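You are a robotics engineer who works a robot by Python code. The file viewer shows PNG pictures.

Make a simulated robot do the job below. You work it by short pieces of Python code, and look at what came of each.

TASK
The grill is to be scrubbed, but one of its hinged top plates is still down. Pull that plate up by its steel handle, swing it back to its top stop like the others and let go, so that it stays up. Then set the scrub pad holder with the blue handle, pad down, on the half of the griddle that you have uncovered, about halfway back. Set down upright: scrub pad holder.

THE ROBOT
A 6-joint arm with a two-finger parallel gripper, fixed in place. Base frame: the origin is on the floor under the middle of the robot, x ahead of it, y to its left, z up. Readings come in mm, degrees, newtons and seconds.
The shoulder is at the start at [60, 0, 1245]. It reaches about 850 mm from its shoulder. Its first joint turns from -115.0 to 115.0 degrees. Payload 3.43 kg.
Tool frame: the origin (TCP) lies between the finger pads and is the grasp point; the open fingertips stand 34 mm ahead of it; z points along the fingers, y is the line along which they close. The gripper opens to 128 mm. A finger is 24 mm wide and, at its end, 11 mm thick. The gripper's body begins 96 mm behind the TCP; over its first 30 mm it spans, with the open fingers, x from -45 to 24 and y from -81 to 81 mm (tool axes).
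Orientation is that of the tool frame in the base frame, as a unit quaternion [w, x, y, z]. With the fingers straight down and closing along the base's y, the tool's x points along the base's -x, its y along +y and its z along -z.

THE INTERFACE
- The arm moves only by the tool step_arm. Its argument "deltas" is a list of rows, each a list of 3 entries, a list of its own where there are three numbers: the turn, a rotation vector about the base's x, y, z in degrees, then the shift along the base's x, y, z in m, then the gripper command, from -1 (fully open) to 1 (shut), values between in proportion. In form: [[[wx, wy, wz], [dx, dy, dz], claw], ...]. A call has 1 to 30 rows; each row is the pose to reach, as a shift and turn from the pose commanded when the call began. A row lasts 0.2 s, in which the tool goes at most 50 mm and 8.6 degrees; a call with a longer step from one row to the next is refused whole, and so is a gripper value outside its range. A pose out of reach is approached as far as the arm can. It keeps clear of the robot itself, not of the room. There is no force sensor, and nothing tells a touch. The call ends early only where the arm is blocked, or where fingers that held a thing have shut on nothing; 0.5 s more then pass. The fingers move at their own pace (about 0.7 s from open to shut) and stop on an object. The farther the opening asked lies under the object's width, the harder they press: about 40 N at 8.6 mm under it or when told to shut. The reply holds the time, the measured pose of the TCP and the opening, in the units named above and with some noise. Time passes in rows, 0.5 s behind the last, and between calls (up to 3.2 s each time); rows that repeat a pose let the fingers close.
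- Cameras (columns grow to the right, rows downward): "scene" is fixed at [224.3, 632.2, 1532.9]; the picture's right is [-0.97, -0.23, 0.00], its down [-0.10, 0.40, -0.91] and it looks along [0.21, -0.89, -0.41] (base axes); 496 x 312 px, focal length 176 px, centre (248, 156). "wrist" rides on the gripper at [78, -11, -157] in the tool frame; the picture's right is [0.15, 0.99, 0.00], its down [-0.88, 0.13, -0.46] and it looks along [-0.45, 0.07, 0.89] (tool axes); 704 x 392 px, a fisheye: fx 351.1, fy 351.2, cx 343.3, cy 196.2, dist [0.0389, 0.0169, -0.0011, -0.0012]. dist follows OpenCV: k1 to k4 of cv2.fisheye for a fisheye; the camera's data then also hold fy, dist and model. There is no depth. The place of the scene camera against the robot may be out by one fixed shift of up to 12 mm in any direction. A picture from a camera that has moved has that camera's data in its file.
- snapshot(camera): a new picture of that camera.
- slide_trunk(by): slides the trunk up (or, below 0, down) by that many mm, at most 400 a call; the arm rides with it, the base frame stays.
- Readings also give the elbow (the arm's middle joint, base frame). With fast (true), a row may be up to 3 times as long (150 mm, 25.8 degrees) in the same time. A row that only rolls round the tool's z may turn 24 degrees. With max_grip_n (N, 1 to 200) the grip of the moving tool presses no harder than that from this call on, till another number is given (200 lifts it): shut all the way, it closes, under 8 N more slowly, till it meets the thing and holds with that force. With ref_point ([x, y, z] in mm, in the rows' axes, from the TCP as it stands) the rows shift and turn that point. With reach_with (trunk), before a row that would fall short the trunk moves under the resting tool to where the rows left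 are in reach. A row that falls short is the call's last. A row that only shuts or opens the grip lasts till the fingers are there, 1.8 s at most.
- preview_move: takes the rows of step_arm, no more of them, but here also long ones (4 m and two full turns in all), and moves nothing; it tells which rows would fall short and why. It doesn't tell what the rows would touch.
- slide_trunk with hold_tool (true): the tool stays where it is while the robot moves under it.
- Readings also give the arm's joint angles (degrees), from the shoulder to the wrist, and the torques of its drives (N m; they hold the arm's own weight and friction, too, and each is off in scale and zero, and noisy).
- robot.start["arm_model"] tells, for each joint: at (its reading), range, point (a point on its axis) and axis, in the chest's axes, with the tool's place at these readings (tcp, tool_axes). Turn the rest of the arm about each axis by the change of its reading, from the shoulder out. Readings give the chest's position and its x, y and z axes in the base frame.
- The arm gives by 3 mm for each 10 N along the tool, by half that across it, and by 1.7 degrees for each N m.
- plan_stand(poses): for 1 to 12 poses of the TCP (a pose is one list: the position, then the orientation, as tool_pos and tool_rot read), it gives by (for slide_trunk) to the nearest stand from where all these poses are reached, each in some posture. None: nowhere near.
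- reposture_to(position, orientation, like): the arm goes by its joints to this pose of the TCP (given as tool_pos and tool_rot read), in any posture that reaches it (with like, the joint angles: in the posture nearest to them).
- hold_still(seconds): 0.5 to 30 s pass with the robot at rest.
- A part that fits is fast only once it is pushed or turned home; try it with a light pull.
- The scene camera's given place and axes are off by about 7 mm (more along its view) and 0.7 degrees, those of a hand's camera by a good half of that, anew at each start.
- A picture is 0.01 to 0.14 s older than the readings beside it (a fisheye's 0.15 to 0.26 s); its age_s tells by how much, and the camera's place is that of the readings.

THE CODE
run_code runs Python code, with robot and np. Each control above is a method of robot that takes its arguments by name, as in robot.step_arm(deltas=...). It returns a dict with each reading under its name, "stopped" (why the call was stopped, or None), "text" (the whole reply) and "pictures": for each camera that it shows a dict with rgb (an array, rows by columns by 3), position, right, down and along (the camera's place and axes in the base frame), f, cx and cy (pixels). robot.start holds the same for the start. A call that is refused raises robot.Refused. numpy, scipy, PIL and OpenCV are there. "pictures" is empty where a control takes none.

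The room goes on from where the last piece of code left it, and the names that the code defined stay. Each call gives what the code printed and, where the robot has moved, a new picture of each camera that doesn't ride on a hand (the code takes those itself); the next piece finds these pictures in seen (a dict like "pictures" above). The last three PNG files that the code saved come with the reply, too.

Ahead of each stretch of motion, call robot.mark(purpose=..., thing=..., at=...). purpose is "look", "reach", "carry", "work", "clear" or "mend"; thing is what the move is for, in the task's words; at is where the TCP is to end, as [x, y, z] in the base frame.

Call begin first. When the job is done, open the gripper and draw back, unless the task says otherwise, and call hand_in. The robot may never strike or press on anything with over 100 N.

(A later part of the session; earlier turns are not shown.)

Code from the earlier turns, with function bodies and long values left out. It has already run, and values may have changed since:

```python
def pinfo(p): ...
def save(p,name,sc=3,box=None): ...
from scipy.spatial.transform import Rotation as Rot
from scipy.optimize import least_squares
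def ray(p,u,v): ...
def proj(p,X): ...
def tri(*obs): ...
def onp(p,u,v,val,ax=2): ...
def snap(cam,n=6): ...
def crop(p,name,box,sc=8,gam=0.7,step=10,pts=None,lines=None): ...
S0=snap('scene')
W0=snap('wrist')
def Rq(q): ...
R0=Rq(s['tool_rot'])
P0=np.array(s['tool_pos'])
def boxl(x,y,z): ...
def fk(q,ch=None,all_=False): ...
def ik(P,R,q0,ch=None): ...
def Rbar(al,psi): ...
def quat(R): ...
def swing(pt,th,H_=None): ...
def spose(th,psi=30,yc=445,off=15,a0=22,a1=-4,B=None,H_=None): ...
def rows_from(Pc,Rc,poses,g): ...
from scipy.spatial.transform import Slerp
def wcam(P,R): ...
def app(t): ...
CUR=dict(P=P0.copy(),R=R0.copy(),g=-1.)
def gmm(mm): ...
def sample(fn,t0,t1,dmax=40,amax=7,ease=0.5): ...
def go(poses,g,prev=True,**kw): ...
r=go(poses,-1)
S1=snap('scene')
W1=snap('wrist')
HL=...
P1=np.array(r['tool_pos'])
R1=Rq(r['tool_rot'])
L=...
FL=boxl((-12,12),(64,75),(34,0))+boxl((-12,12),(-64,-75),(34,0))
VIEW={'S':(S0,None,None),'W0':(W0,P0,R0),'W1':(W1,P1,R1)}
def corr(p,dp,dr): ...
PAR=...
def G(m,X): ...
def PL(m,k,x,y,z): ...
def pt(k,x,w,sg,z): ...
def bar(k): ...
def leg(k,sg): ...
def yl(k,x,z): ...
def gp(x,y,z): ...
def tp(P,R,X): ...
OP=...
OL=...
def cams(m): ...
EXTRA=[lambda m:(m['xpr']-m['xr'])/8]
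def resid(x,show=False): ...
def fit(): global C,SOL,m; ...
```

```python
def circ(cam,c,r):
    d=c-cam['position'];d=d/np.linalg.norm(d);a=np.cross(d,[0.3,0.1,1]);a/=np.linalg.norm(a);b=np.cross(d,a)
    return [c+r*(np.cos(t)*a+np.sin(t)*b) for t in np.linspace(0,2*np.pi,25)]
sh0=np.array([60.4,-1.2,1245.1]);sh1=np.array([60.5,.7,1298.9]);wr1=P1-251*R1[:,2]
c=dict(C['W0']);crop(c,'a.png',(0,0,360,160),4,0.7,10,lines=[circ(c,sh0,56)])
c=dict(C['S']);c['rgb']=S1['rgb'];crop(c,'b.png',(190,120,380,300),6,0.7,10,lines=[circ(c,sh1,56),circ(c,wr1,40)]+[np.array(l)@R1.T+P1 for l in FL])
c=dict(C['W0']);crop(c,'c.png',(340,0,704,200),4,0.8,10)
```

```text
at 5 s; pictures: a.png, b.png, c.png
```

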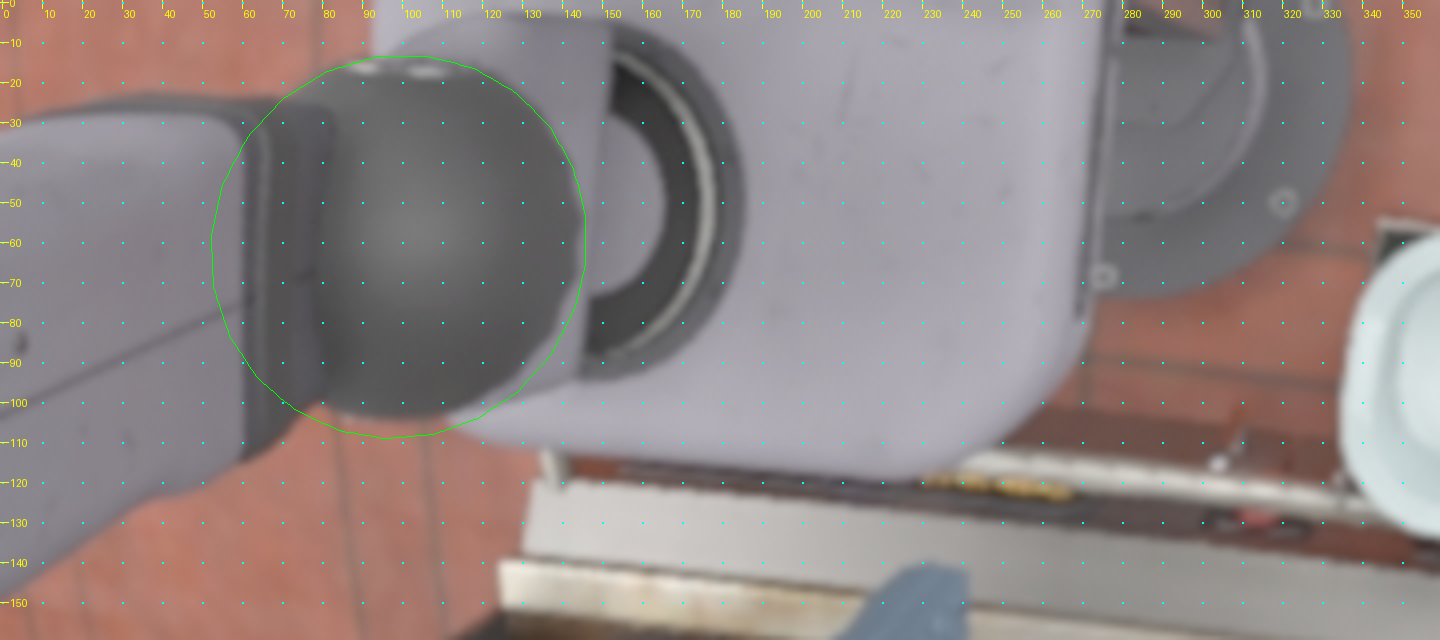

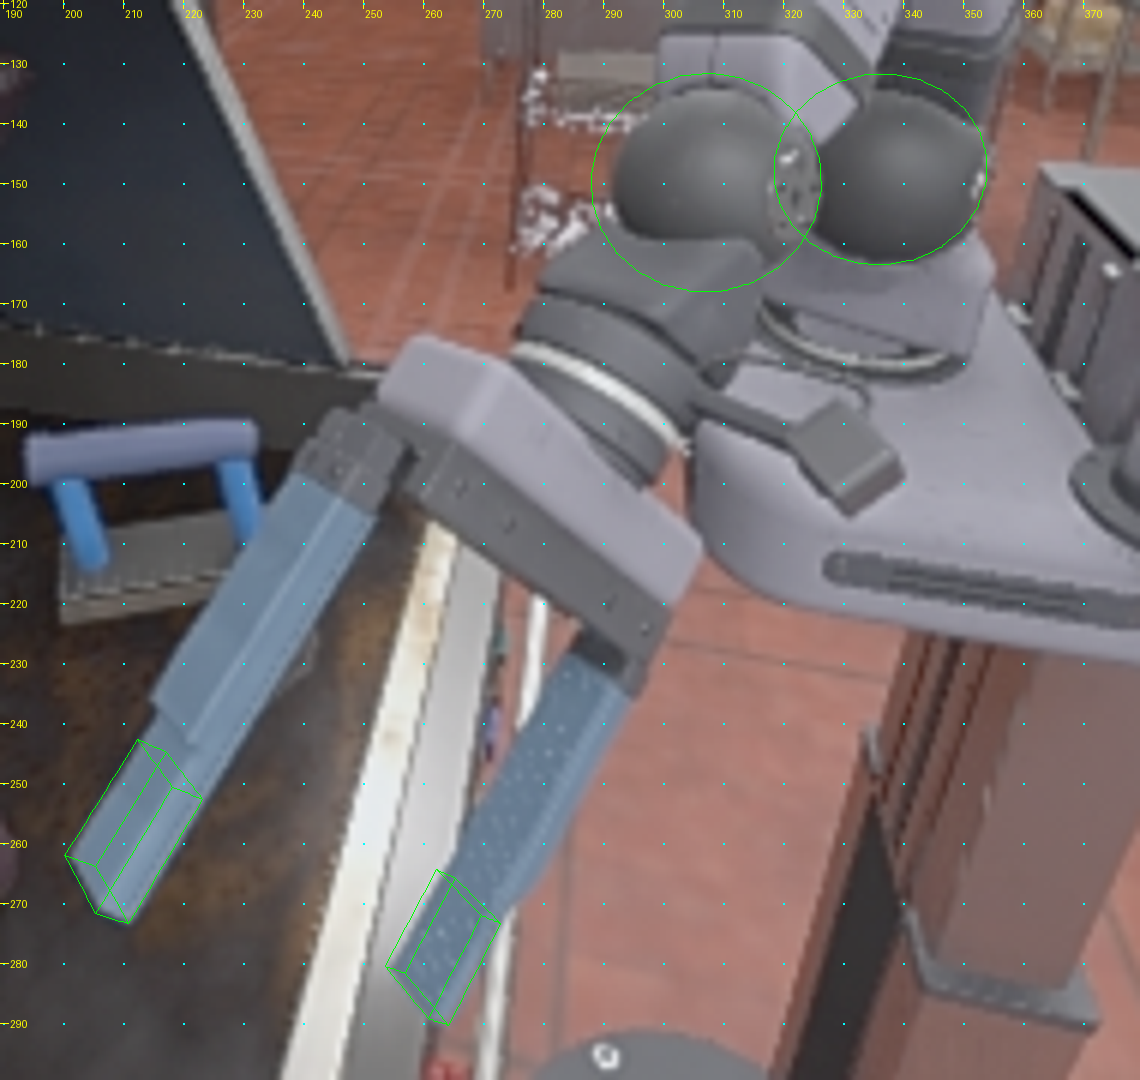

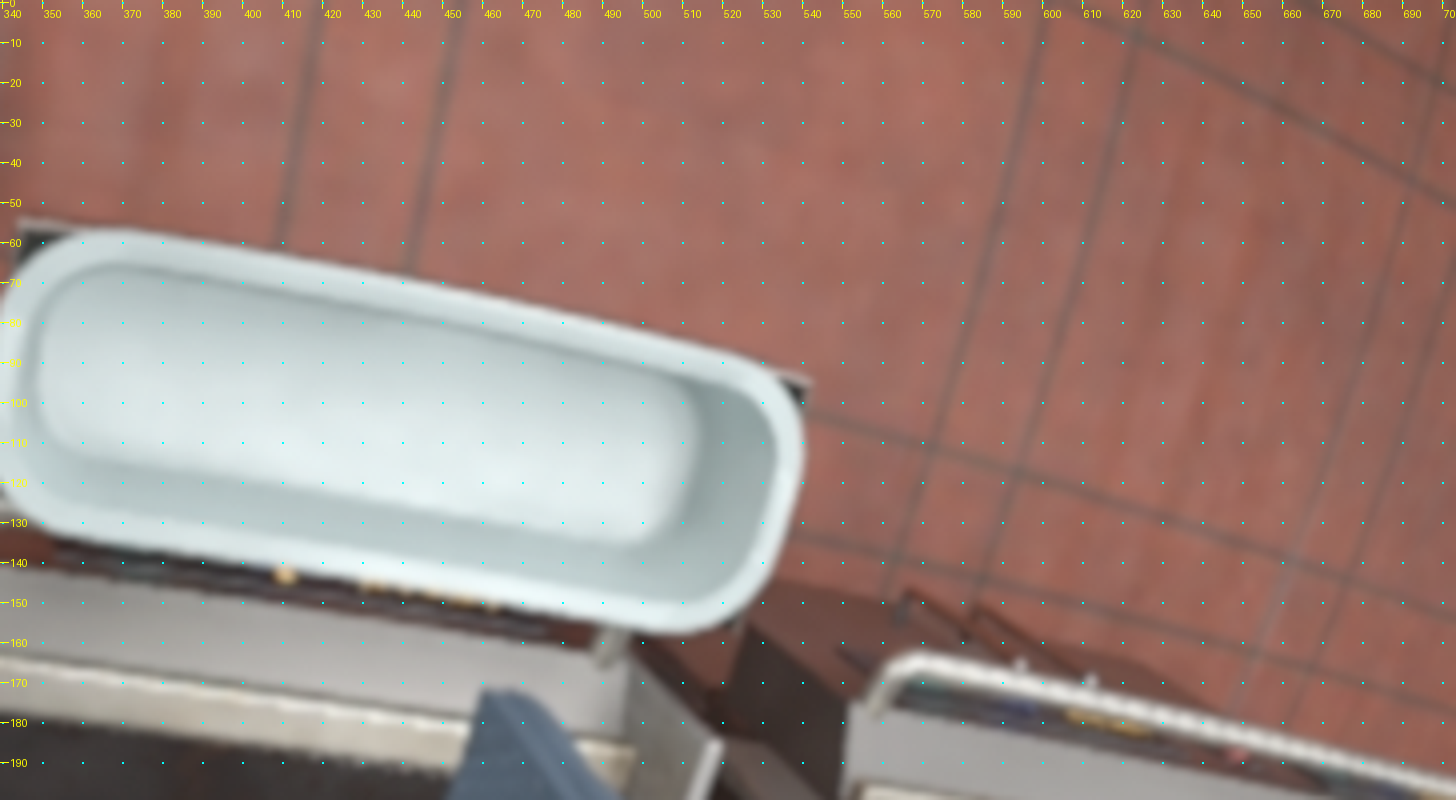

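```python
from scipy.ndimage import map_coordinates,gaussian_filter1d
def ridge(p,a,b,n=10,w=3.5,sign=-1):
    g=p['rgb'].astype(float)[:,:,0];o,da=ray(p,*a);_,db=ray(p,*b);out=[]
    for t in np.linspace(0.03,0.97,n):
        c=proj(p,o+1000*(da*(1-t)+db*t));c2=proj(p,o+1000*(da*(1-t-.01)+db*(t+.01)));d=(c2-c)/np.linalg.norm(c2-c);nn=np.array([-d[1],d[0]])
        ss=np.arange(-w,w+.01,.1);pr=np.mean([map_coordinates(g,((c+k*d)[None]+ss[:,None]*nn).T[::-1],order=3,mode='nearest') for k in (-2,-1,0,1,2)],0)
        i=np.argmax(sign*gaussian_filter1d(pr,5));out.append(c+ss[i]*nn)
    return np.array(out)
FLW={'x':[((418.5,2),(409,56)),((454,2),(441.5,63)),((600.5,2),(561,143)),((624.5,2),(583,147)),((84,108),(89.5,158)),((105,108),(109,158))],
'y':[((546,103.5),(700,153.5)),((277,89),(330,96)),((542,134),(700,177)),((610,3),(700,49.5))]}
RL={k:[ridge(W0,*l) for l in v] for k,v in FLW.items()}
for name,cam in (('raw',W0),('fit',C['W0'])):
    print(name)
    for k in RL:
        for l in RL[k]:
            X=np.array([onp(cam,*uv,0) for uv in l]);i=0 if k=='x' else 1
            pf=np.polyfit(X[:,i],X[:,1-i],1);print(k,X[0],X[-1],'yaw %.2f'%(np.degrees(pf[0])*(1 if k=='x' else -1)),'rms %.1f'%np.std(X[:,1-i]-np.polyval(pf,X[:,i])))
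crop(S0,'a.png',(210,60,440,312),5,0.8,10)
```

```text
raw
x [-152.7  590.2    0. ] [ 79.7 594.7   0. ] yaw 1.18 rms 0.3
x [-187.9  746.1    0. ] [ 80.2 749.    0. ] yaw 0.52 rms 0.3
x [-407.1 1509.1    0. ] [ 316.9 1519.8    0. ] yaw 0.69 rms 0.9
x [-462.2 1665.9    0. ] [ 307.1 1678.9    0. ] yaw 0.88 rms 0.9
x [  514.6 -1064.4     0. ] [  789.6 -1060.8     0. ] yaw 0.68 rms 0.8
x [ 505.6 -912.     0. ] [ 773.3 -910.8    0. ] yaw 0.19 rms 0.9
y [ 159.2 1368.    -0. ] [ 146.2 2692.3    0. ] yaw 0.62 rms 0.8
y [329.2  26.5   0. ] [328.1 258.6   0. ] yaw 0.16 rms 0.5
y [ 315.1 1402.8    0. ] [ 303.3 2814.     0. ] yaw 0.50 rms 0.7
y [-450.5 1587.     0. ] [-461.2 2337.5    0. ] yaw 0.79 rms 0.3
fit
x [-153.2  570.6    0. ] [ 78.4 570.9   0. ] yaw 0.13 rms 0.3
x [-185.3  726.     0. ] [ 81.4 724.    0. ] yaw -0.54 rms 0.4
x [-387.5 1481.6    0. ] [ 328.3 1478.2   -0. ] yaw -0.42 rms 0.9
x [-438.8 1635.8    0. ] [ 321.  1633.7    0. ] yaw -0.25 rms 0.9
x [  488.7 -1107.3    -0. ] [  765.9 -1108.     -0. ] yaw -0.22 rms 0.8
x [ 481.6 -951.7   -0. ] [ 751.3 -954.8    0. ] yaw -0.72 rms 0.9
y [ 170.  1332.5    0. ] [ 178.5 2616.9    0. ] yaw -0.32 rms 0.8
y [318.2  -0.5   0. ] [320.5 231.8   0. ] yaw -0.69 rms 0.5
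y [ 324.7 1363.7   -0. ] [ 333.9 2730.3    0. ] yaw -0.37 rms 0.7
y [-428.8 1558.6    0. ] [-423.6 2287.8    0. ] yaw -0.44 rms 0.3
at 5 s; pictures: a.png
```

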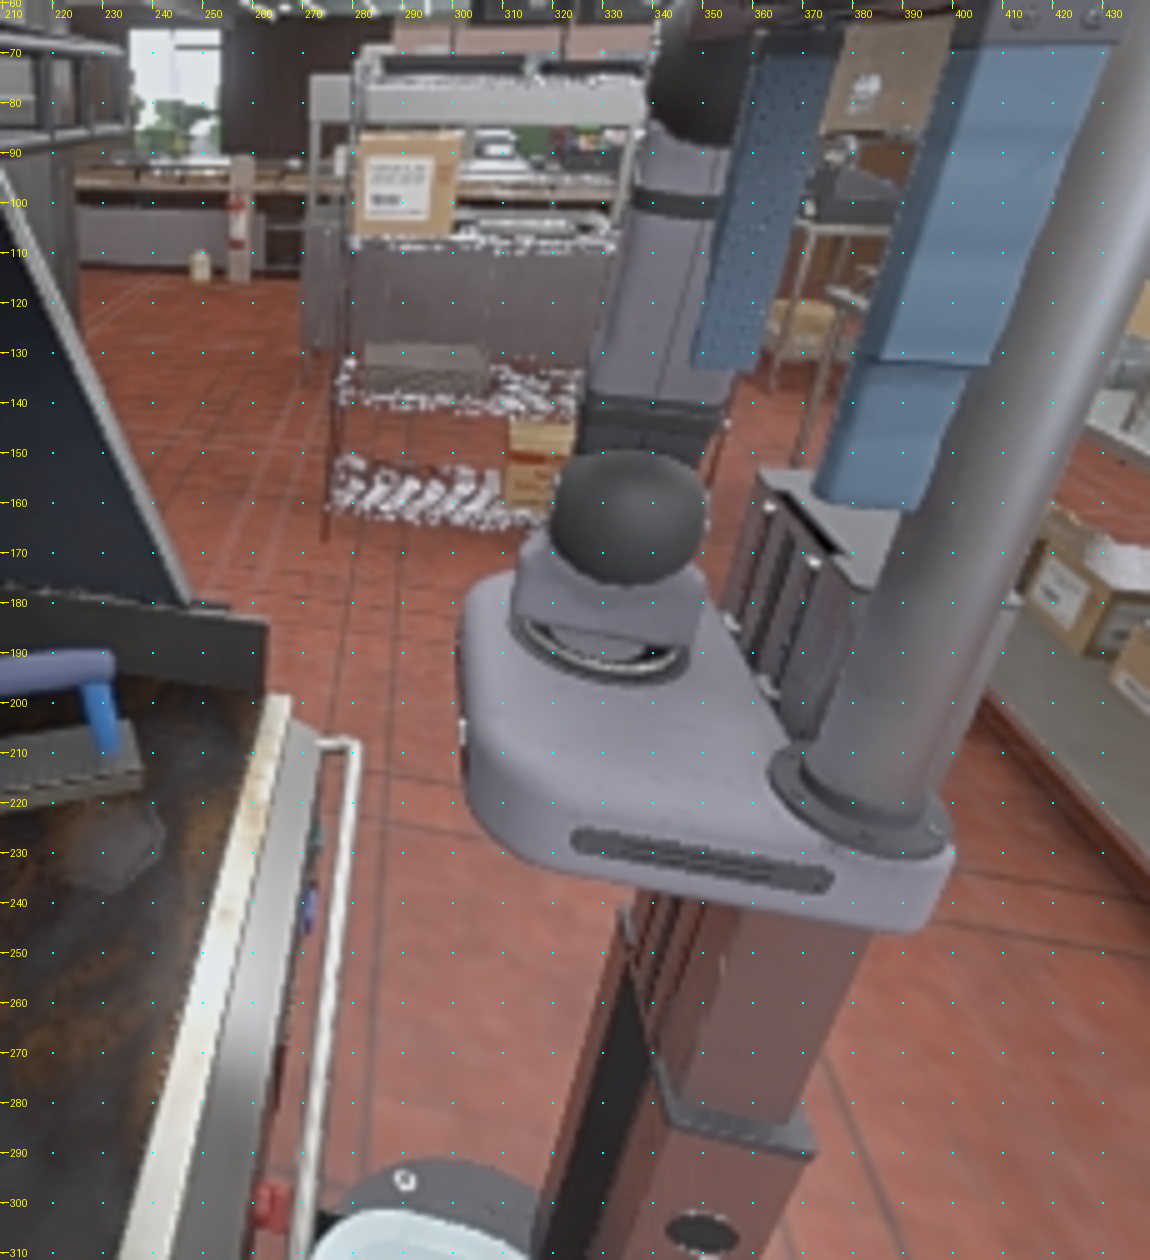

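```python
def fline(kind,name):
    if kind=='x': return lambda m:(G(m,(0,m[name],0)),G(m,(500,m[name],0)))
    return lambda m:(G(m,(m[name],0,0)),G(m,(m[name],500,0)))
OL0=list(OL)
for nm,v,l in zip(['fa','fb','fc','fd','fe','ff'],[580,735,1490,1650,-1090,-935],RL['x']):
    PAR[nm]=(v,100);OL+=[('W0',tuple(uv),fline('x',nm)) for uv in l[::3]]
for nm,v,l in zip(['fg','fh','fh','fi'],[165,320,320,-440],RL['y']):
    PAR[nm]=(v,100);OL+=[('W0',tuple(uv),fline('y',nm)) for uv in l[::3]]
for kind,nm,a,b in [('y','fh',(279.3,178),(276,203)),('y','fg',(289.5,172),(282,290)),('x','ff',(284,223.8),(304,226.7)),('x','ff',(400,245),(438,250.5)),('x','fe',(289,214.7),(300,216.2)),('x','fe',(403,233.3),(428,237.3)),('y','fi',(376.5,271),(394,309))]:
    l=ridge(S0,a,b,n=3,w=2);print(nm,[onp(C['S'],*uv,0) for uv in l])
    OL+=[('S',tuple(uv),fline(kind,nm)) for uv in l]
PAR['rs']=(52,5);PAR['rw']=(35,5)
def sph(v,uv,c,rn):
    def f(m):
        o,d=ray(CC[v],*uv);return (np.linalg.norm(np.cross(c-o,d))-m[rn])/1.5
    return f
for uv in [(97,104.3),(85,102.5),(110,103),(125,95.5),(138,80),(143.5,60),(142,45)]: EXTRA.append(sph('W0',uv,sh0,'rs'))
for uv in [(336,163.3),(346,160.5),(351,155.5),(327,160.5)]: EXTRA.append(sph('S',uv,sh1,'rs'))
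for uv in [(319.5,163),(334,176.3),(335,149.3),(346,172.5),(323.5,172.5)]: EXTRA.append(sph('S',uv,sh0,'rs'))
for uv in [(291.5,150),(296,139),(307,134),(293.5,157.5)]: EXTRA.append(sph('S',uv,wr1,'rw'))
_cams=cams
def cams(m):
    global CC
    CC=_cams(m);return CC
OP=[o for o in OP if o[1] not in [(313.7,127.5),(411,143.2)]]
fit()
```

```text
fh [array([  310.5, -1904.8,     0. ]), array([  307.1, -1571.1,     0. ]), array([  309.5, -1294.1,     0. ])]
fg [array([  148.1, -2069. ,     0. ]), array([ 157.8, -923.4,    0. ]), array([ 164.3, -268.5,    0. ])]
ff [array([ 177.4, -941.2,    0. ]), array([  75.3, -935.2,    0. ]), array([ -27.7, -935.5,    0. ])]
ff [array([-962.2, -921.1,    0. ]), array([-1103.6,  -918.6,     0. ]), array([-1252.9,  -915.6,     0. ])]
fe [array([  128.5, -1094.5,     0. ]), array([   68.2, -1094.6,     0. ]), array([    7.4, -1096.4,     0. ])]
fe [array([-1058.2, -1077.1,     0. ]), array([-1158.8, -1073.7,     0. ]), array([-1266.4, -1074.9,     0. ])]
fi [array([-597.8, -550.3,   -0. ]), array([-603.6, -417.4,    0. ]), array([-609. , -292.8,    0. ])]
W1 (375.5, 152.5) [ 0.  -1.3]
W1 (360.5, 137) [-0.1 -1.4]
W1 (332.5, 142) [-1.1 -1.7]
W1 (577.5, 146) [0.3 1.3]
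W0 (498, 186.5) [0.4 3.6]
W1 (268, 30.5) [-1.5 -1.1]
W1 (278, 42.5) [-2.1 -0.7]
W1 (242.5, 141) [1.3 0.8]
L W0 (np.float64(695.2352422840752), np.float64(175.2016066915324)) -1.0633437636814618
L W0 (np.float64(612.9589218112602), np.float64(3.5906385839898425)) 2.820541565329206
L W0 (np.float64(641.2279011164718), np.float64(16.847499547841096)) 2.4557848213887694
L W0 (np.float64(669.4334276775271), np.float64(31.726375015906463)) 2.409319218491662
L W0 (np.float64(697.5207488974734), np.float64(47.59867511985601)) 2.176224162729056
L S (np.float64(375.14023507142235), np.float64(272.844008179086)) -10.425010099062744
L S (np.float64(382.934107606942), np.float64(289.7695361825755)) -11.333306473047767
L S (np.float64(391.58029046793155), np.float64(308.5459800453715)) -12.20705093224458
gam=-0.43±0.1, yc=457.86±0.7, yc2=-8.24±4.4, yc3=1146.99±9.0, dx3=17.03±8.2, dz3=-3.30±2.2, th=55.83±0.4, Hx=1026.98±5.3, Hz=866.89±5.5, xh=569.49±2.1, zh=965.45±2.1, wh=195.29±1.4, xr=921.10±4.2, xp=568.14±2.2, zp=914.26±2.4, wp=226.43±1.6, xpr=919.45±6.4, xs=547.42±2.1, zs=874.47±2.5, ws=193.75±1.4, wi=29.15±0.8, xb=490.97±1.8, zb=977.78±2.1, wl=71.80±0.8, zl=952.32±2.6, zg=840.74±4.5, xl=349.94±1.8, xf=321.96±2.1, y0=-260.97±4.3, y1=707.59±3.3, xk=968.35±5.7, rx=262.62±1.6, ry=237.04±2.6, rz=750.00±7.4, lx=263.82±19.0, ly=473.40±19.5, lz=789.01±95.2, sp0=-2.54±1.0, sr0=0.53±0.1, wp0=0.90±0.5, wr0=0.31±0.1, sp1=6.69±1.2, sr1=-0.21±0.1, wp1=-3.00±0.4, wr1=-1.20±0.1, sp2=3.96±1.1, sr2=-0.03±0.1, wp2=0.43±0.8, wr2=0.44±0.1, fa=562.71±2.8, fb=716.33±2.9, fc=1470.34±4.3, fd=1623.83±4.8, fe=-1114.83±4.5, ff=-957.63±4.0, fg=162.76±3.2, fh=318.86±2.5, fi=-458.57±7.5, rs=50.77±0.6, rw=34.71±0.9
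bar low [492.6 458.7 977.8] bar up [ 819.3  456.2 1372.6]
at 5 s; pictures: none, as the robot has not moved
```

```python
OL=OL[:-3];fit()
def lineplane(cam,uvs):
    out=[]
    for uv in uvs:
        o,d=ray(cam,*uv);d=Rot.from_rotvec([0,0,-np.radians(m['gam'])]).apply(d);out.append(np.degrees(np.arctan2(d[2],d[0])))
    return o[[0,2]],np.round(out,2).tolist()
for l in [[(649.5,150),(648.5,90)],[(659.5,150),(657.5,90)],[(690,150),(678,50)],[(694,150),(682,50)],[(683,0),(703,87)],[(590,160),(605,50)]]: print('W1',lineplane(C['W1'],l))
for l in [[(45,99.5),(100,95.5),(170,88.5)],[(40,87.5),(195,80.5)],[(0,98.5)],[(0,112),(50,105),(90,100)],[(80,128),(126,116)]]: print('S',lineplane(C['S'],l))
print([onp(C['S'],*a,-285,1) for a in [(207.5,92),(247,180),(169,92),(126,116),(263,183.5)]])
print('tub',tri((C['W0'],334,126),(C['W1'],42,213)))
c=dict(S0);c['rgb']=np.clip(S0['rgb'].astype(float)*4,0,255);crop(c,'a.png',(0,70,240,170),6,1,10)
crop(W1,'b.png',(500,0,704,392),3,0.5,20)
```

```text
W1 (431.5, 241) [ 0.9 -1.2]
W1 (360.5, 137) [-0.  -1.3]
W1 (332.5, 142) [-1.  -1.6]
W1 (577.5, 146) [0.2 1.3]
W0 (124.5, 140) [0.3 1.2]
W0 (498, 186.5) [0.6 3.3]
W1 (268, 30.5) [-1.8 -1.1]
W1 (278, 42.5) [-2.3 -0.7]
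gam=-0.33±0.1, yc=456.98±0.7, yc2=-8.04±4.4, yc3=1146.87±9.0, dx3=19.01±8.3, dz3=-5.03±2.3, th=56.09±0.4, Hx=1025.43±5.2, Hz=868.19±5.5, xh=569.77±2.1, zh=964.82±2.1, wh=195.22±1.4, xr=920.11±4.1, xp=568.63±2.2, zp=913.57±2.4, wp=226.48±1.6, xpr=917.79±6.4, xs=547.83±2.1, zs=873.85±2.5, ws=193.89±1.4, wi=29.21±0.9, xb=491.38±1.8, zb=977.10±2.1, wl=71.59±0.8, zl=951.95±2.7, zg=842.75±4.5, xl=349.15±1.8, xf=321.23±2.1, y0=-261.25±4.3, y1=705.11±3.3, xk=965.00±5.7, rx=261.78±1.6, ry=237.16±2.6, rz=751.73±7.4, lx=263.74±18.9, ly=473.31±19.3, lz=789.00±95.3, sp0=-3.47±1.0, sr0=0.64±0.1, wp0=1.62±0.5, wr0=0.29±0.1, sp1=7.46±1.2, sr1=-0.17±0.1, wp1=-3.17±0.4, wr1=-1.36±0.1, sp2=3.76±1.1, sr2=-0.18±0.1, wp2=0.71±0.7, wr2=0.39±0.1, fa=560.03±2.7, fb=713.46±2.9, fc=1465.17±4.3, fd=1618.02±4.7, fe=-1122.33±4.5, ff=-964.26±4.0, fg=163.45±2.9, fh=319.75±2.4, fi=-435.40±4.0, rs=50.28±0.5, rw=35.21±0.9
bar low [492.6 457.6 977.1] bar up [ 819.1  455.7 1372.2]
W1 (array([ 157.4, 1330. ]), [8.61, 8.44])
W1 (array([ 157.4, 1330. ]), [10.51, 10.39])
W1 (array([ 157.4, 1330. ]), [16.21, 15.98])
W1 (array([ 157.4, 1330. ]), [16.95, 16.89])
W1 (array([ 157.4, 1330. ]), [20.02, 20.02])
W1 (array([ 157.4, 1330. ]), [-2.57, -1.6])
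S (array([ 227.8, 1524.5]), [-4.62, -4.79, -4.37])
S (array([ 227.8, 1524.5]), [-1.98, -1.1])
S (array([ 227.8, 1524.5]), [-3.75])
S (array([ 227.8, 1524.5]), [-6.24, -5.94, -5.75])
S (array([ 227.8, 1524.5]), [-12.56, -12.09])
[array([ 671.8, -285. , 1458.5]), array([ 455. , -285. ,  944.1]), array([ 907.2, -285. , 1454.5]), array([1252.3, -285. , 1304. ]), array([ 353.6, -285. ,  933.9])]
tub (array([237.1, 276. , 792.7]), [2.8, 2.8])
at 5 s; pictures: a.png, b.png
```

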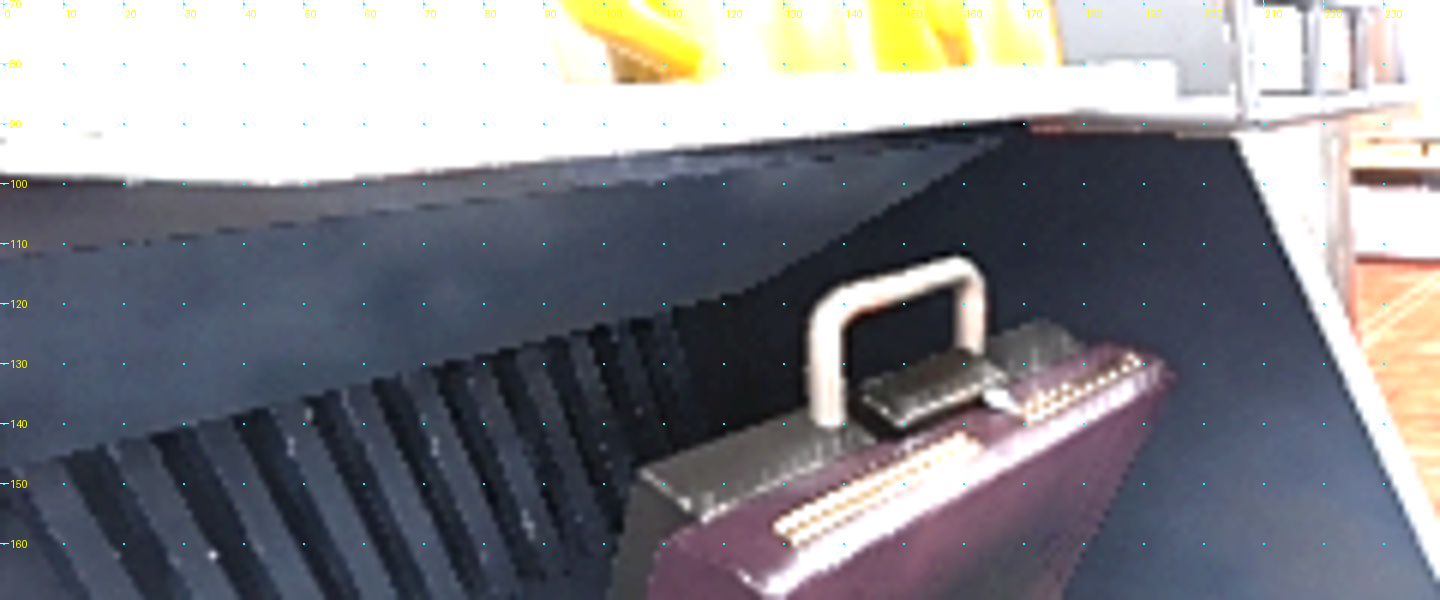

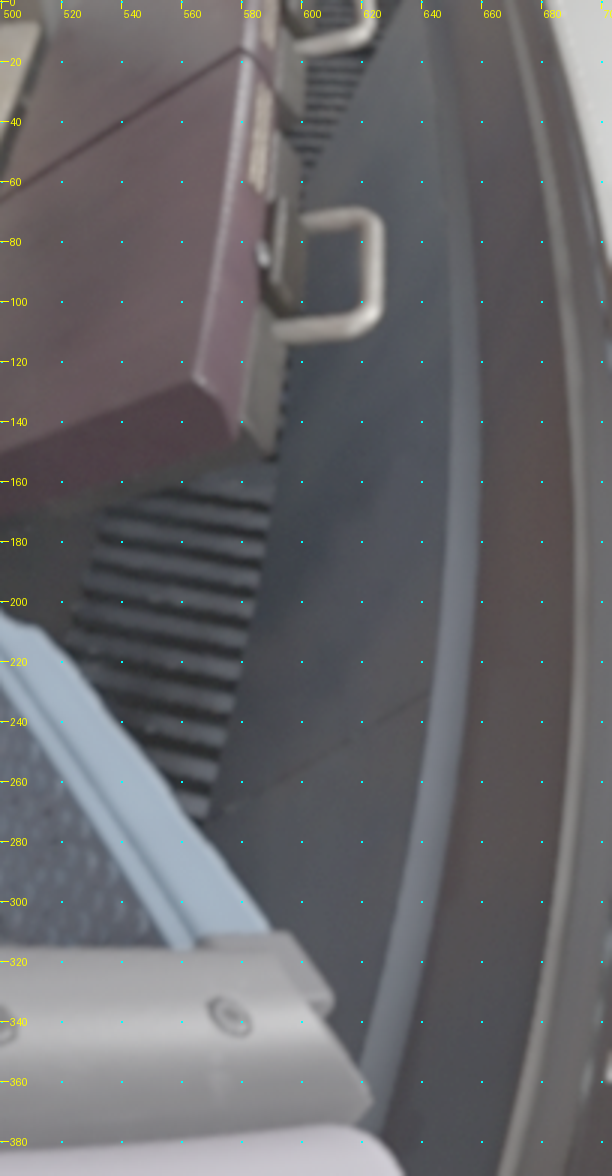

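```python
ch=np.array(r['chest position'])
YC=425
def barpt(th,yc=YC):
    mm=dict(m);mm['t']=th;a=PL(mm,'t',m['xb'],yc-m['yc'],m['zb']);return a
Rg=Rbar(8,30);Pg=barpt(0)-14*Rg[:,2];Ppre=Pg-65*Rg[:,2]
Pa,Ra=CUR['P'].copy(),CUR['R'].copy();sl=Slerp([0,1],Rot.from_matrix([Ra,Rg]))
def bez(pts,t):
    pts=[np.array(p,float) for p in pts]
    while len(pts)>1: pts=[a+(b-a)*t for a,b in zip(pts[:-1],pts[1:])]
    return pts[0]
fn=lambda t:(bez([Pa,Pa+[60,-10,-70],Ppre-55*Rg[:,2]+[0,0,15],Ppre],t),sl(t).as_matrix())
poses,tt=sample(fn,0,1)
q=np.array(r['joint angles'])
for P,R in poses+[(Pg,Rg)]:
    q,e=ik(P,R,q,ch);print(P,q,round(e,1),P-251*R[:,2])
robot.mark(purpose='reach',thing='steel handle of the top plate',at=[float(v) for v in Pg])
r2=go(poses,np.linspace(-1,gmm(60),len(poses)+1)[1:])
if r2:
    r=r2;W2=snap('wrist');S2=snap('scene');P2=np.array(r['tool_pos']);R2=Rq(r['tool_rot']);VIEW['W2']=(W2,P2,R2);C=cams(m)
    def plines(k,mm=None):
        mm=mm or m
        return [[pt(k,'xh','wl',-1,'zl')(mm),pt(k,'xb','wl',-1,'zb')(mm),pt(k,'xb','wl',1,'zb')(mm),pt(k,'xh','wl',1,'zl')(mm)],
        [pt(k,*a)(mm) for a in [('xh','wh',-1,'zh'),('xh','wh',1,'zh'),('xr','wh',1,'zh'),('xr','wh',-1,'zh'),('xh','wh',-1,'zh')]],
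        [pt(k,'xp','wp',-1,'zp')(mm),pt(k,'xp','wp',1,'zp')(mm)],[pt(k,'xs','ws',-1,'zs')(mm),pt(k,'xs','wi',-1,'zs')(mm)],[pt(k,'xs','ws',1,'zs')(mm),pt(k,'xs','wi',1,'zs')(mm)]]
    crop(C['W2'],'a.png',(180,0,560,310),4,0.8,10,lines=plines(1))
```

```text
[ 293.9  418.3 1206.6] [-63.4   8.4   0.  136.7  16.4 -18.2  94.3] 0.0 [ 185.6  251.  1359.2]
[ 307.8  413.9 1185.6] [-62.9  13.4   0.  138.3  16.  -27.3  95. ] 0.0 [ 186.9  247.5 1329.5]
[ 322.7  407.6 1159.4] [-62.3  20.5   0.  139.4  15.9 -38.4  95.8] 0.0 [ 187.9  242.9 1292.5]
[ 337.8  400.1 1129.5] [-61.6  29.4   0.  139.3  16.3 -50.3  96.8] 0.0 [ 188.8  238.2 1250.3]
[ 352.8  392.2 1097.7] [-61.   39.6   0.  137.4  17.3 -61.9  97.8] 0.0 [ 189.9  234.1 1204.8]
[ 367.9  385.  1065.8] [-60.5  50.2   0.  133.5  19.1 -72.   98.6] 0.0 [ 191.5  232.  1157.8]
[ 383.4  379.8 1035.6] [-60.1  60.2   0.  127.7  21.6 -79.8  99.1] 0.0 [ 194.2  233.1 1111.1]
[ 399.5  378.3 1009.8] [-59.9  69.1   0.  120.2  24.6 -85.1  99. ] 0.0 [ 198.6  239.3 1067.6]
[413.9 381.1 993.8] [-60.   75.3   0.  112.9  27.5 -87.7  98.2] 0.0 [ 204.2  249.6 1035.7]
[424.7 386.1 986.6] [-60.2  78.9   0.  107.4  29.7 -88.6  97.2] 0.0 [ 209.4  260.6 1016.9]
[480.4 418.6 978.8] [-55.   81.5   0.   94.2  25.1 -79.1  92.2] 0.0 [ 265.2  293.1 1009. ]
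t: 7.0
tool_pos: [426.5, 385.6, 987.0]
tool_rot: [0.308, 0.394, 0.636, 0.587]
finger_gap: 60.2
joint angles: [-59.8, 78.8, 0.0, 107.4, 29.1, -88.6, 97.1]
joint torques: [0.15, -15.75, 0.02, -1.46, -0.05, -1.25, 0.07]
elbow: [212.4, 258.6, 1321.8]
joints allow a turn about the tool's z of: [70.0, -270.0]
trunk travel left (down, up): [-980.0, 10.0]
chest position: [0.4, 0.2, 1298.9]
chest axes: [[1.0, 0.0, -0.0002], [0.0, 1.0, 0.0001], [0.0002, -0.0001, 1.0]]
err [ 1.8 -0.5  0.4] [0.1 0.  0.3] rows 10
at 7 s; pictures: scene, a.png
```

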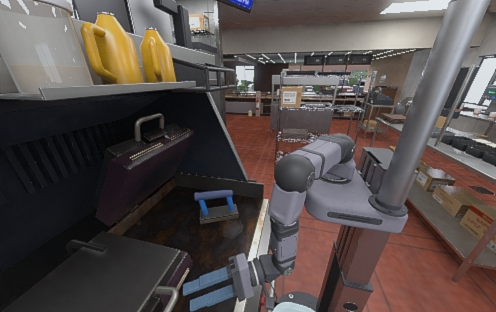

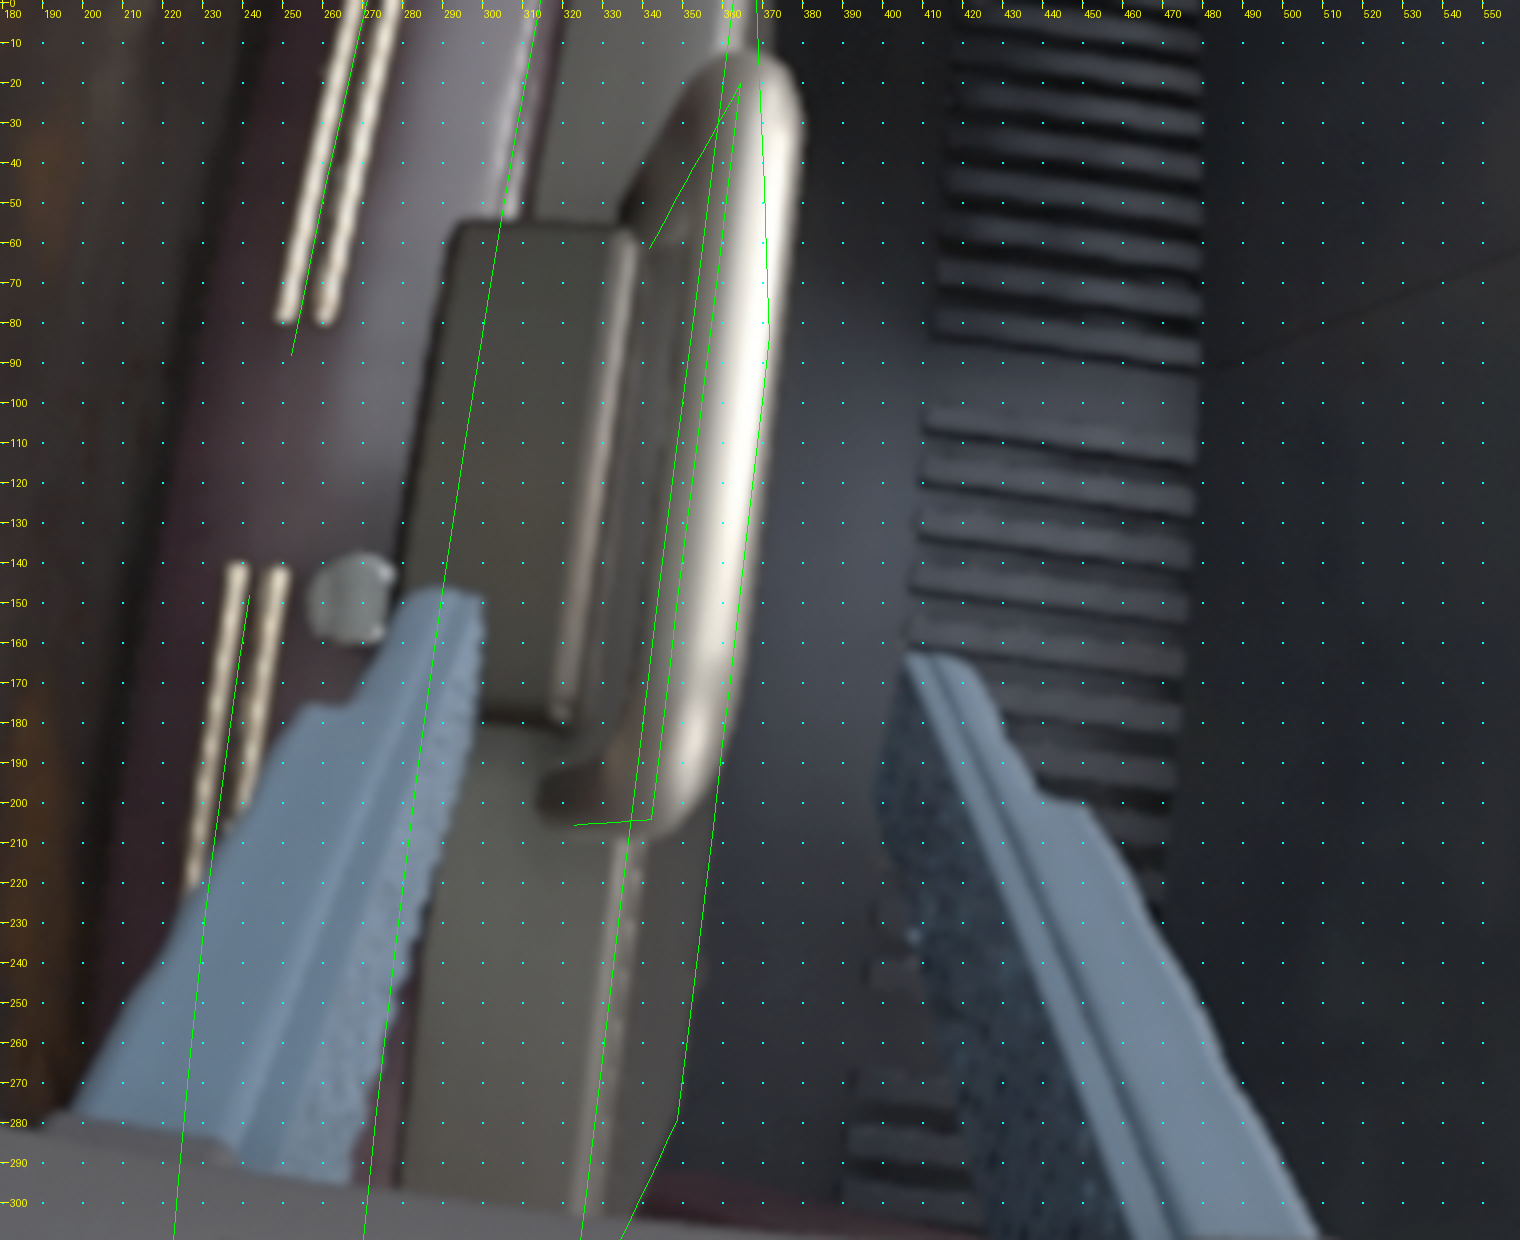

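```python
OP+=[('W2',(255.7,80.3),pt(1,'xs','wi',1,'zs')),('W2',(244,140.5),pt(1,'xs','wi',-1,'zs'))]
OL+=[('W2',(361,55),bar(1)),('W2',(355.5,110),bar(1)),('W2',(348,168),bar(1)),('W2',(322,198.5),leg(1,-1)),('W2',(325.5,300),yl(1,'xh','zh')),('W2',(336,215),yl(1,'xh','zh')),('W2',(362,5),yl(1,'xh','zh')),('W2',(311,20),yl(1,'xp','zp'))]
# allow small pose errors for each hand view
for v in ('W0','W1','W2'):
    for i in range(3): PAR[v+'p%d'%i]=(0,1.2);PAR[v+'r%d'%i]=(0,.2)
def cams(m):
    global CC
    CC=_cams(m)
    for v in CC:
        if v+'p0' in m: CC[v]=corr(CC[v],np.array([m[v+'p%d'%i] for i in range(3)]),np.array([m[v+'r%d'%i] for i in range(3)]))
    return CC
fit()
def fingers(P,R,gap): return [np.array(l)@R.T+P for l in boxl((-12,12),(gap/2,gap/2+11),(34,0))+boxl((-12,12),(-gap/2,-gap/2-11),(34,0))]
c=dict(C['S']);c['rgb']=S2['rgb'];crop(c,'a.png',(130,230,280,312),10,0.8,10,lines=plines(1)+fingers(P2,R2,60.2))
crop(c,'b.png',(80,100,210,235),8,0.6,10,lines=plines(2))
crop(C['W2'],'c.png',(0,0,704,392),2,0.7,50,lines=plines(1)+fingers(P2,R2,60.2))
```

```text
W1 (269.5, 241.7) [-0.2  1.4]
S (173, 123) [ 1.3 -0.4]
W0 (498, 186.5) [0.4 2.2]
W1 (268, 30.5) [-1.  -1.2]
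W1 (278, 42.5) [-1.3 -0.2]
W1 (242.5, 141) [1.3 0.1]
L W0 (380, 266.5) 1.138158864567899
L W1 (311, 205) -1.0602135801429369
gam=-0.20±0.1, yc=461.54±1.1, yc2=-5.98±4.0, yc3=1150.00±8.5, dx3=10.09±7.9, dz3=-1.71±2.2, th=55.78±0.4, Hx=1024.70±5.0, Hz=868.39±5.1, xh=569.25±1.9, zh=966.15±1.7, wh=196.24±1.2, xr=918.43±3.9, xp=567.49±2.1, zp=915.30±2.0, wp=226.87±1.4, xpr=917.74±6.1, xs=546.91±2.0, zs=876.47±2.1, ws=193.84±1.3, wi=29.47±0.5, xb=490.86±1.6, zb=978.74±1.5, wl=71.81±0.8, zl=953.83±2.4, zg=842.62±4.5, xl=349.01±1.9, xf=319.99±2.2, y0=-255.11±4.5, y1=710.36±3.5, xk=963.88±5.6, rx=263.86±2.0, ry=239.87±3.2, rz=750.46±8.5, lx=263.78±18.8, ly=475.53±20.0, lz=789.42±95.2, sp0=-2.44±1.1, sr0=0.36±0.1, wp0=0.32±1.1, wr0=0.43±0.2, sp1=5.27±1.3, sr1=-0.30±0.1, wp1=-0.60±1.0, wr1=-0.91±0.2, sp2=3.42±1.2, sr2=-0.15±0.1, wp2=0.07±1.1, wr2=0.23±0.1, fa=570.91±3.2, fb=724.95±3.4, fc=1482.29±5.2, fd=1636.90±5.8, fe=-1105.81±5.5, ff=-949.32±4.9, fg=163.36±3.6, fh=318.87±3.3, fi=-440.06±4.7, rs=51.22±0.7, rw=35.19±0.9, W0p0=-0.10±1.0, W0r0=-0.09±0.2, W0p1=-0.73±1.1, W0r1=-0.07±0.2, W0p2=-0.25±1.1, W0r2=0.23±0.2, W1p0=0.27±1.0, W1r0=0.57±0.2, W1p1=-0.03±1.0, W1r1=-0.14±0.2, W1p2=0.49±1.0, W1r2=-0.16±0.2, W2p0=-0.12±1.1, W2r0=-0.09±0.2, W2p1=0.66±1.1, W2r1=-0.03±0.2, W2p2=-0.23±1.1, W2r2=0.05±0.2
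bar low [491.6 461.9 978.7] bar up [ 816.5  460.8 1371.9]
at 7 s; pictures: a.png, b.png, c.png
```

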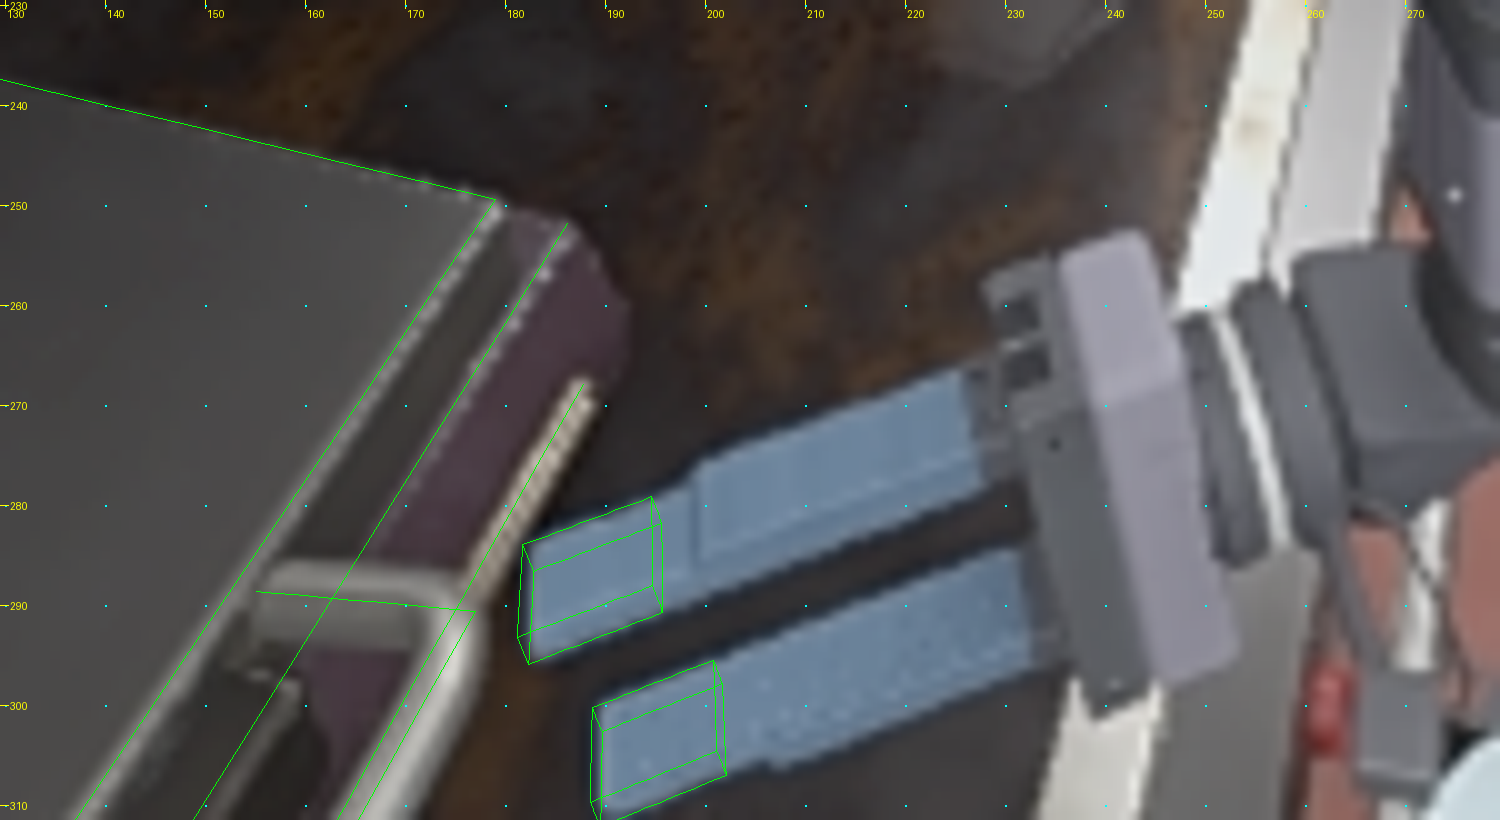

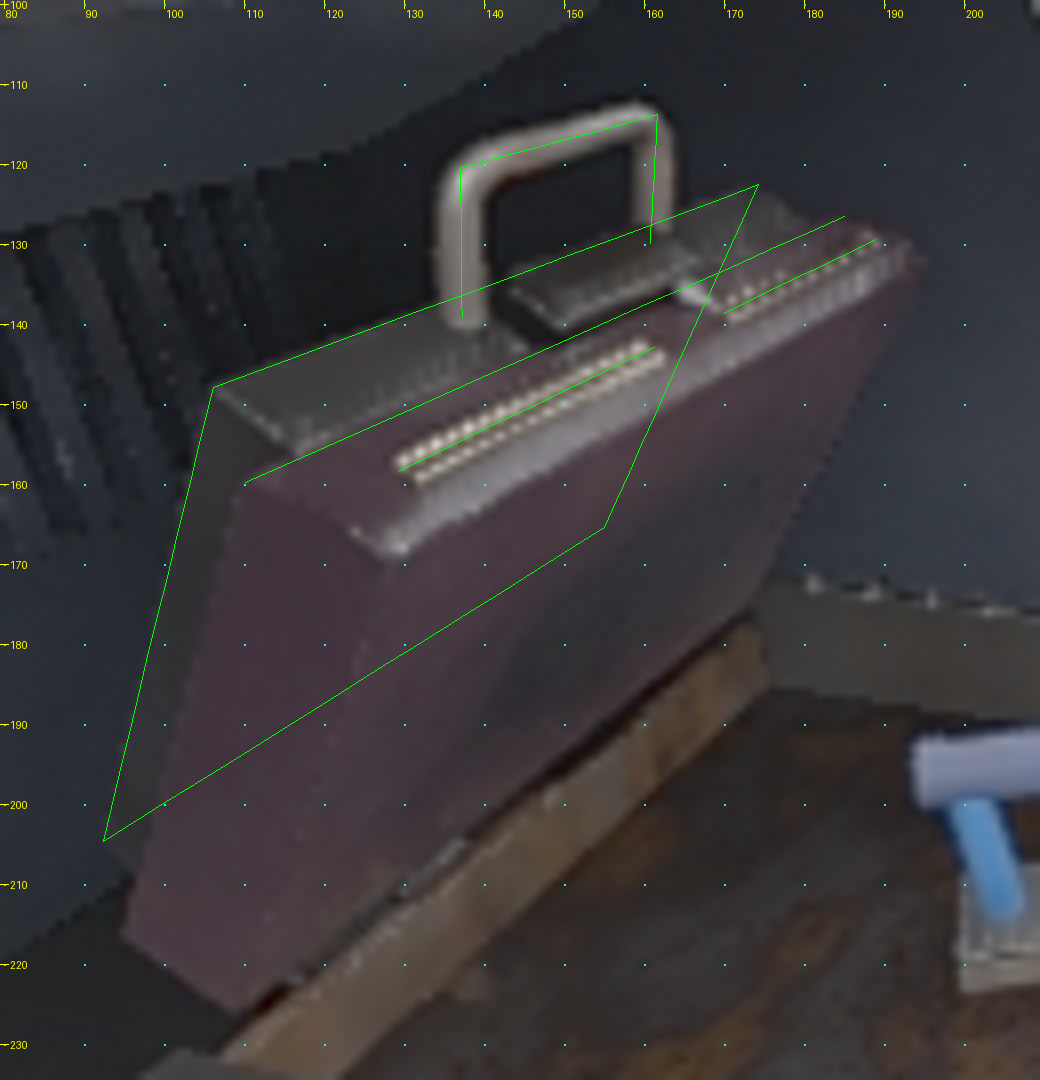

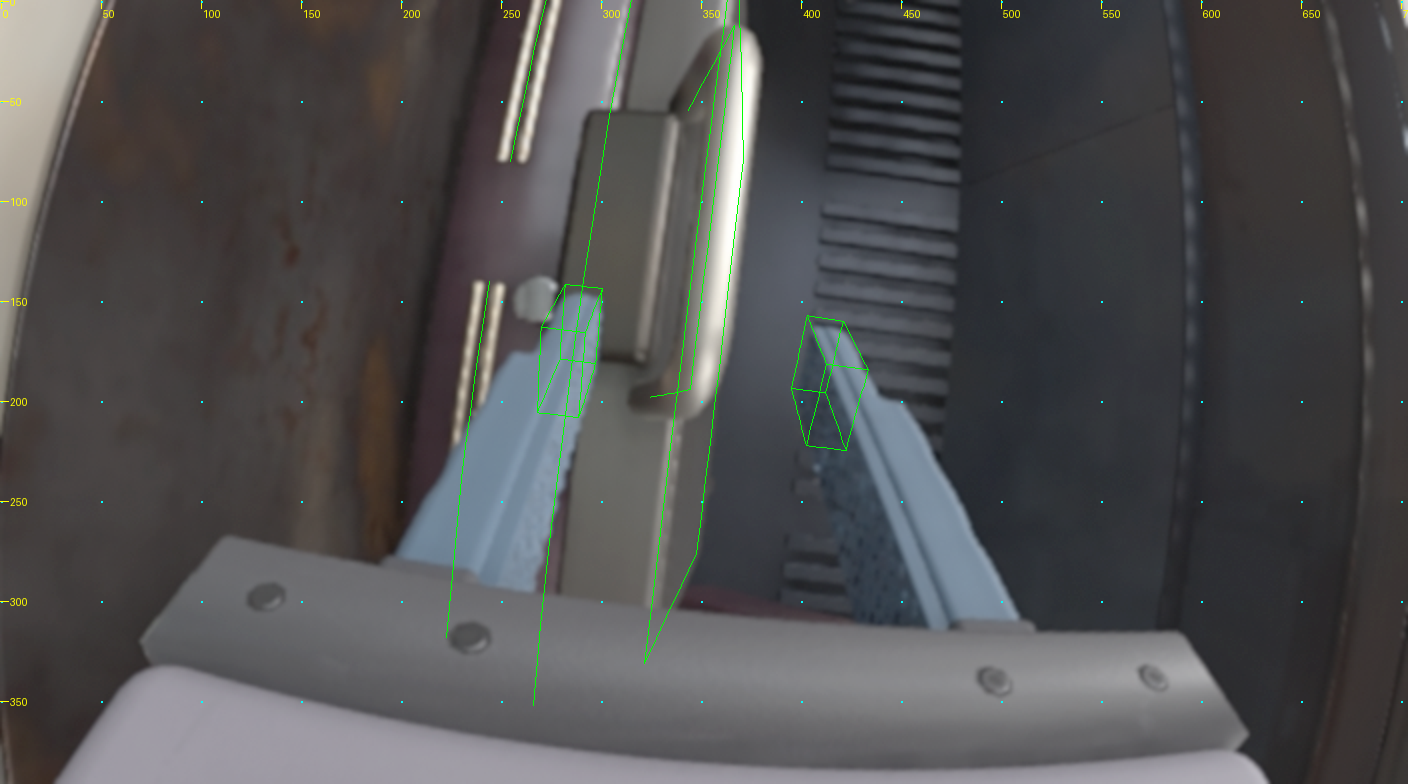

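```python
Pg=barpt(0)-14*Rg[:,2];Pa=CUR['P'].copy()
robot.mark(purpose='reach',thing='steel handle of the top plate',at=[float(v) for v in Pg])
poses=[(Pa+(Pg-Pa)*t,Rg) for t in (.3,.65,.9,1,1)]
r=go(poses,[gmm(56),gmm(50),gmm(44),gmm(40),1])
def view(name):
    global C
    W=snap('wrist');S=snap('scene');P=np.array(r['tool_pos']);R=Rq(r['tool_rot']);VIEW[name]=(W,P,R)
    for i in range(3): PAR[name+'p%d'%i]=(0,1.2);PAR[name+'r%d'%i]=(0,.2);m[name+'p%d'%i]=0;m[name+'r%d'%i]=0
    C=cams(m);c=dict(C['S']);c['rgb']=S['rgb'];return C[name],c,P,R
w,c,P3,R3=view('W3')
crop(c,'a.png',(130,230,280,312),10,0.8,10,lines=plines(1)+fingers(P3,R3,r['finger_gap']))
crop(w,'b.png',(220,20,520,320),4,0.7,10,lines=plines(1)+fingers(P3,R3,r['finger_gap']))
```

```text
t: 8.5
tool_pos: [481.3, 420.1, 981.7]
tool_rot: [0.309, 0.397, 0.635, 0.587]
finger_gap: 18.8
joint angles: [-54.9, 80.9, 0.0, 94.2, 25.1, -78.7, 92.2]
joint torques: [-0.12, -15.1, 0.02, -2.01, -0.16, -0.35, 0.06]
elbow: [232.9, 242.5, 1309.7]
joints allow a turn about the tool's z of: [80.0, -260.0]
trunk travel left (down, up): [-980.0, 10.0]
chest position: [-0.1, -0.1, 1299.0]
chest axes: [[1.0, 0.0, 0.0003], [0.0, 1.0, 0.0003], [-0.0003, -0.0003, 1.0]]
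err [1.8 1.7 1.3] [ 0.2  0.1 -0. ] rows 5
at 9 s; pictures: scene, a.png, b.png
```

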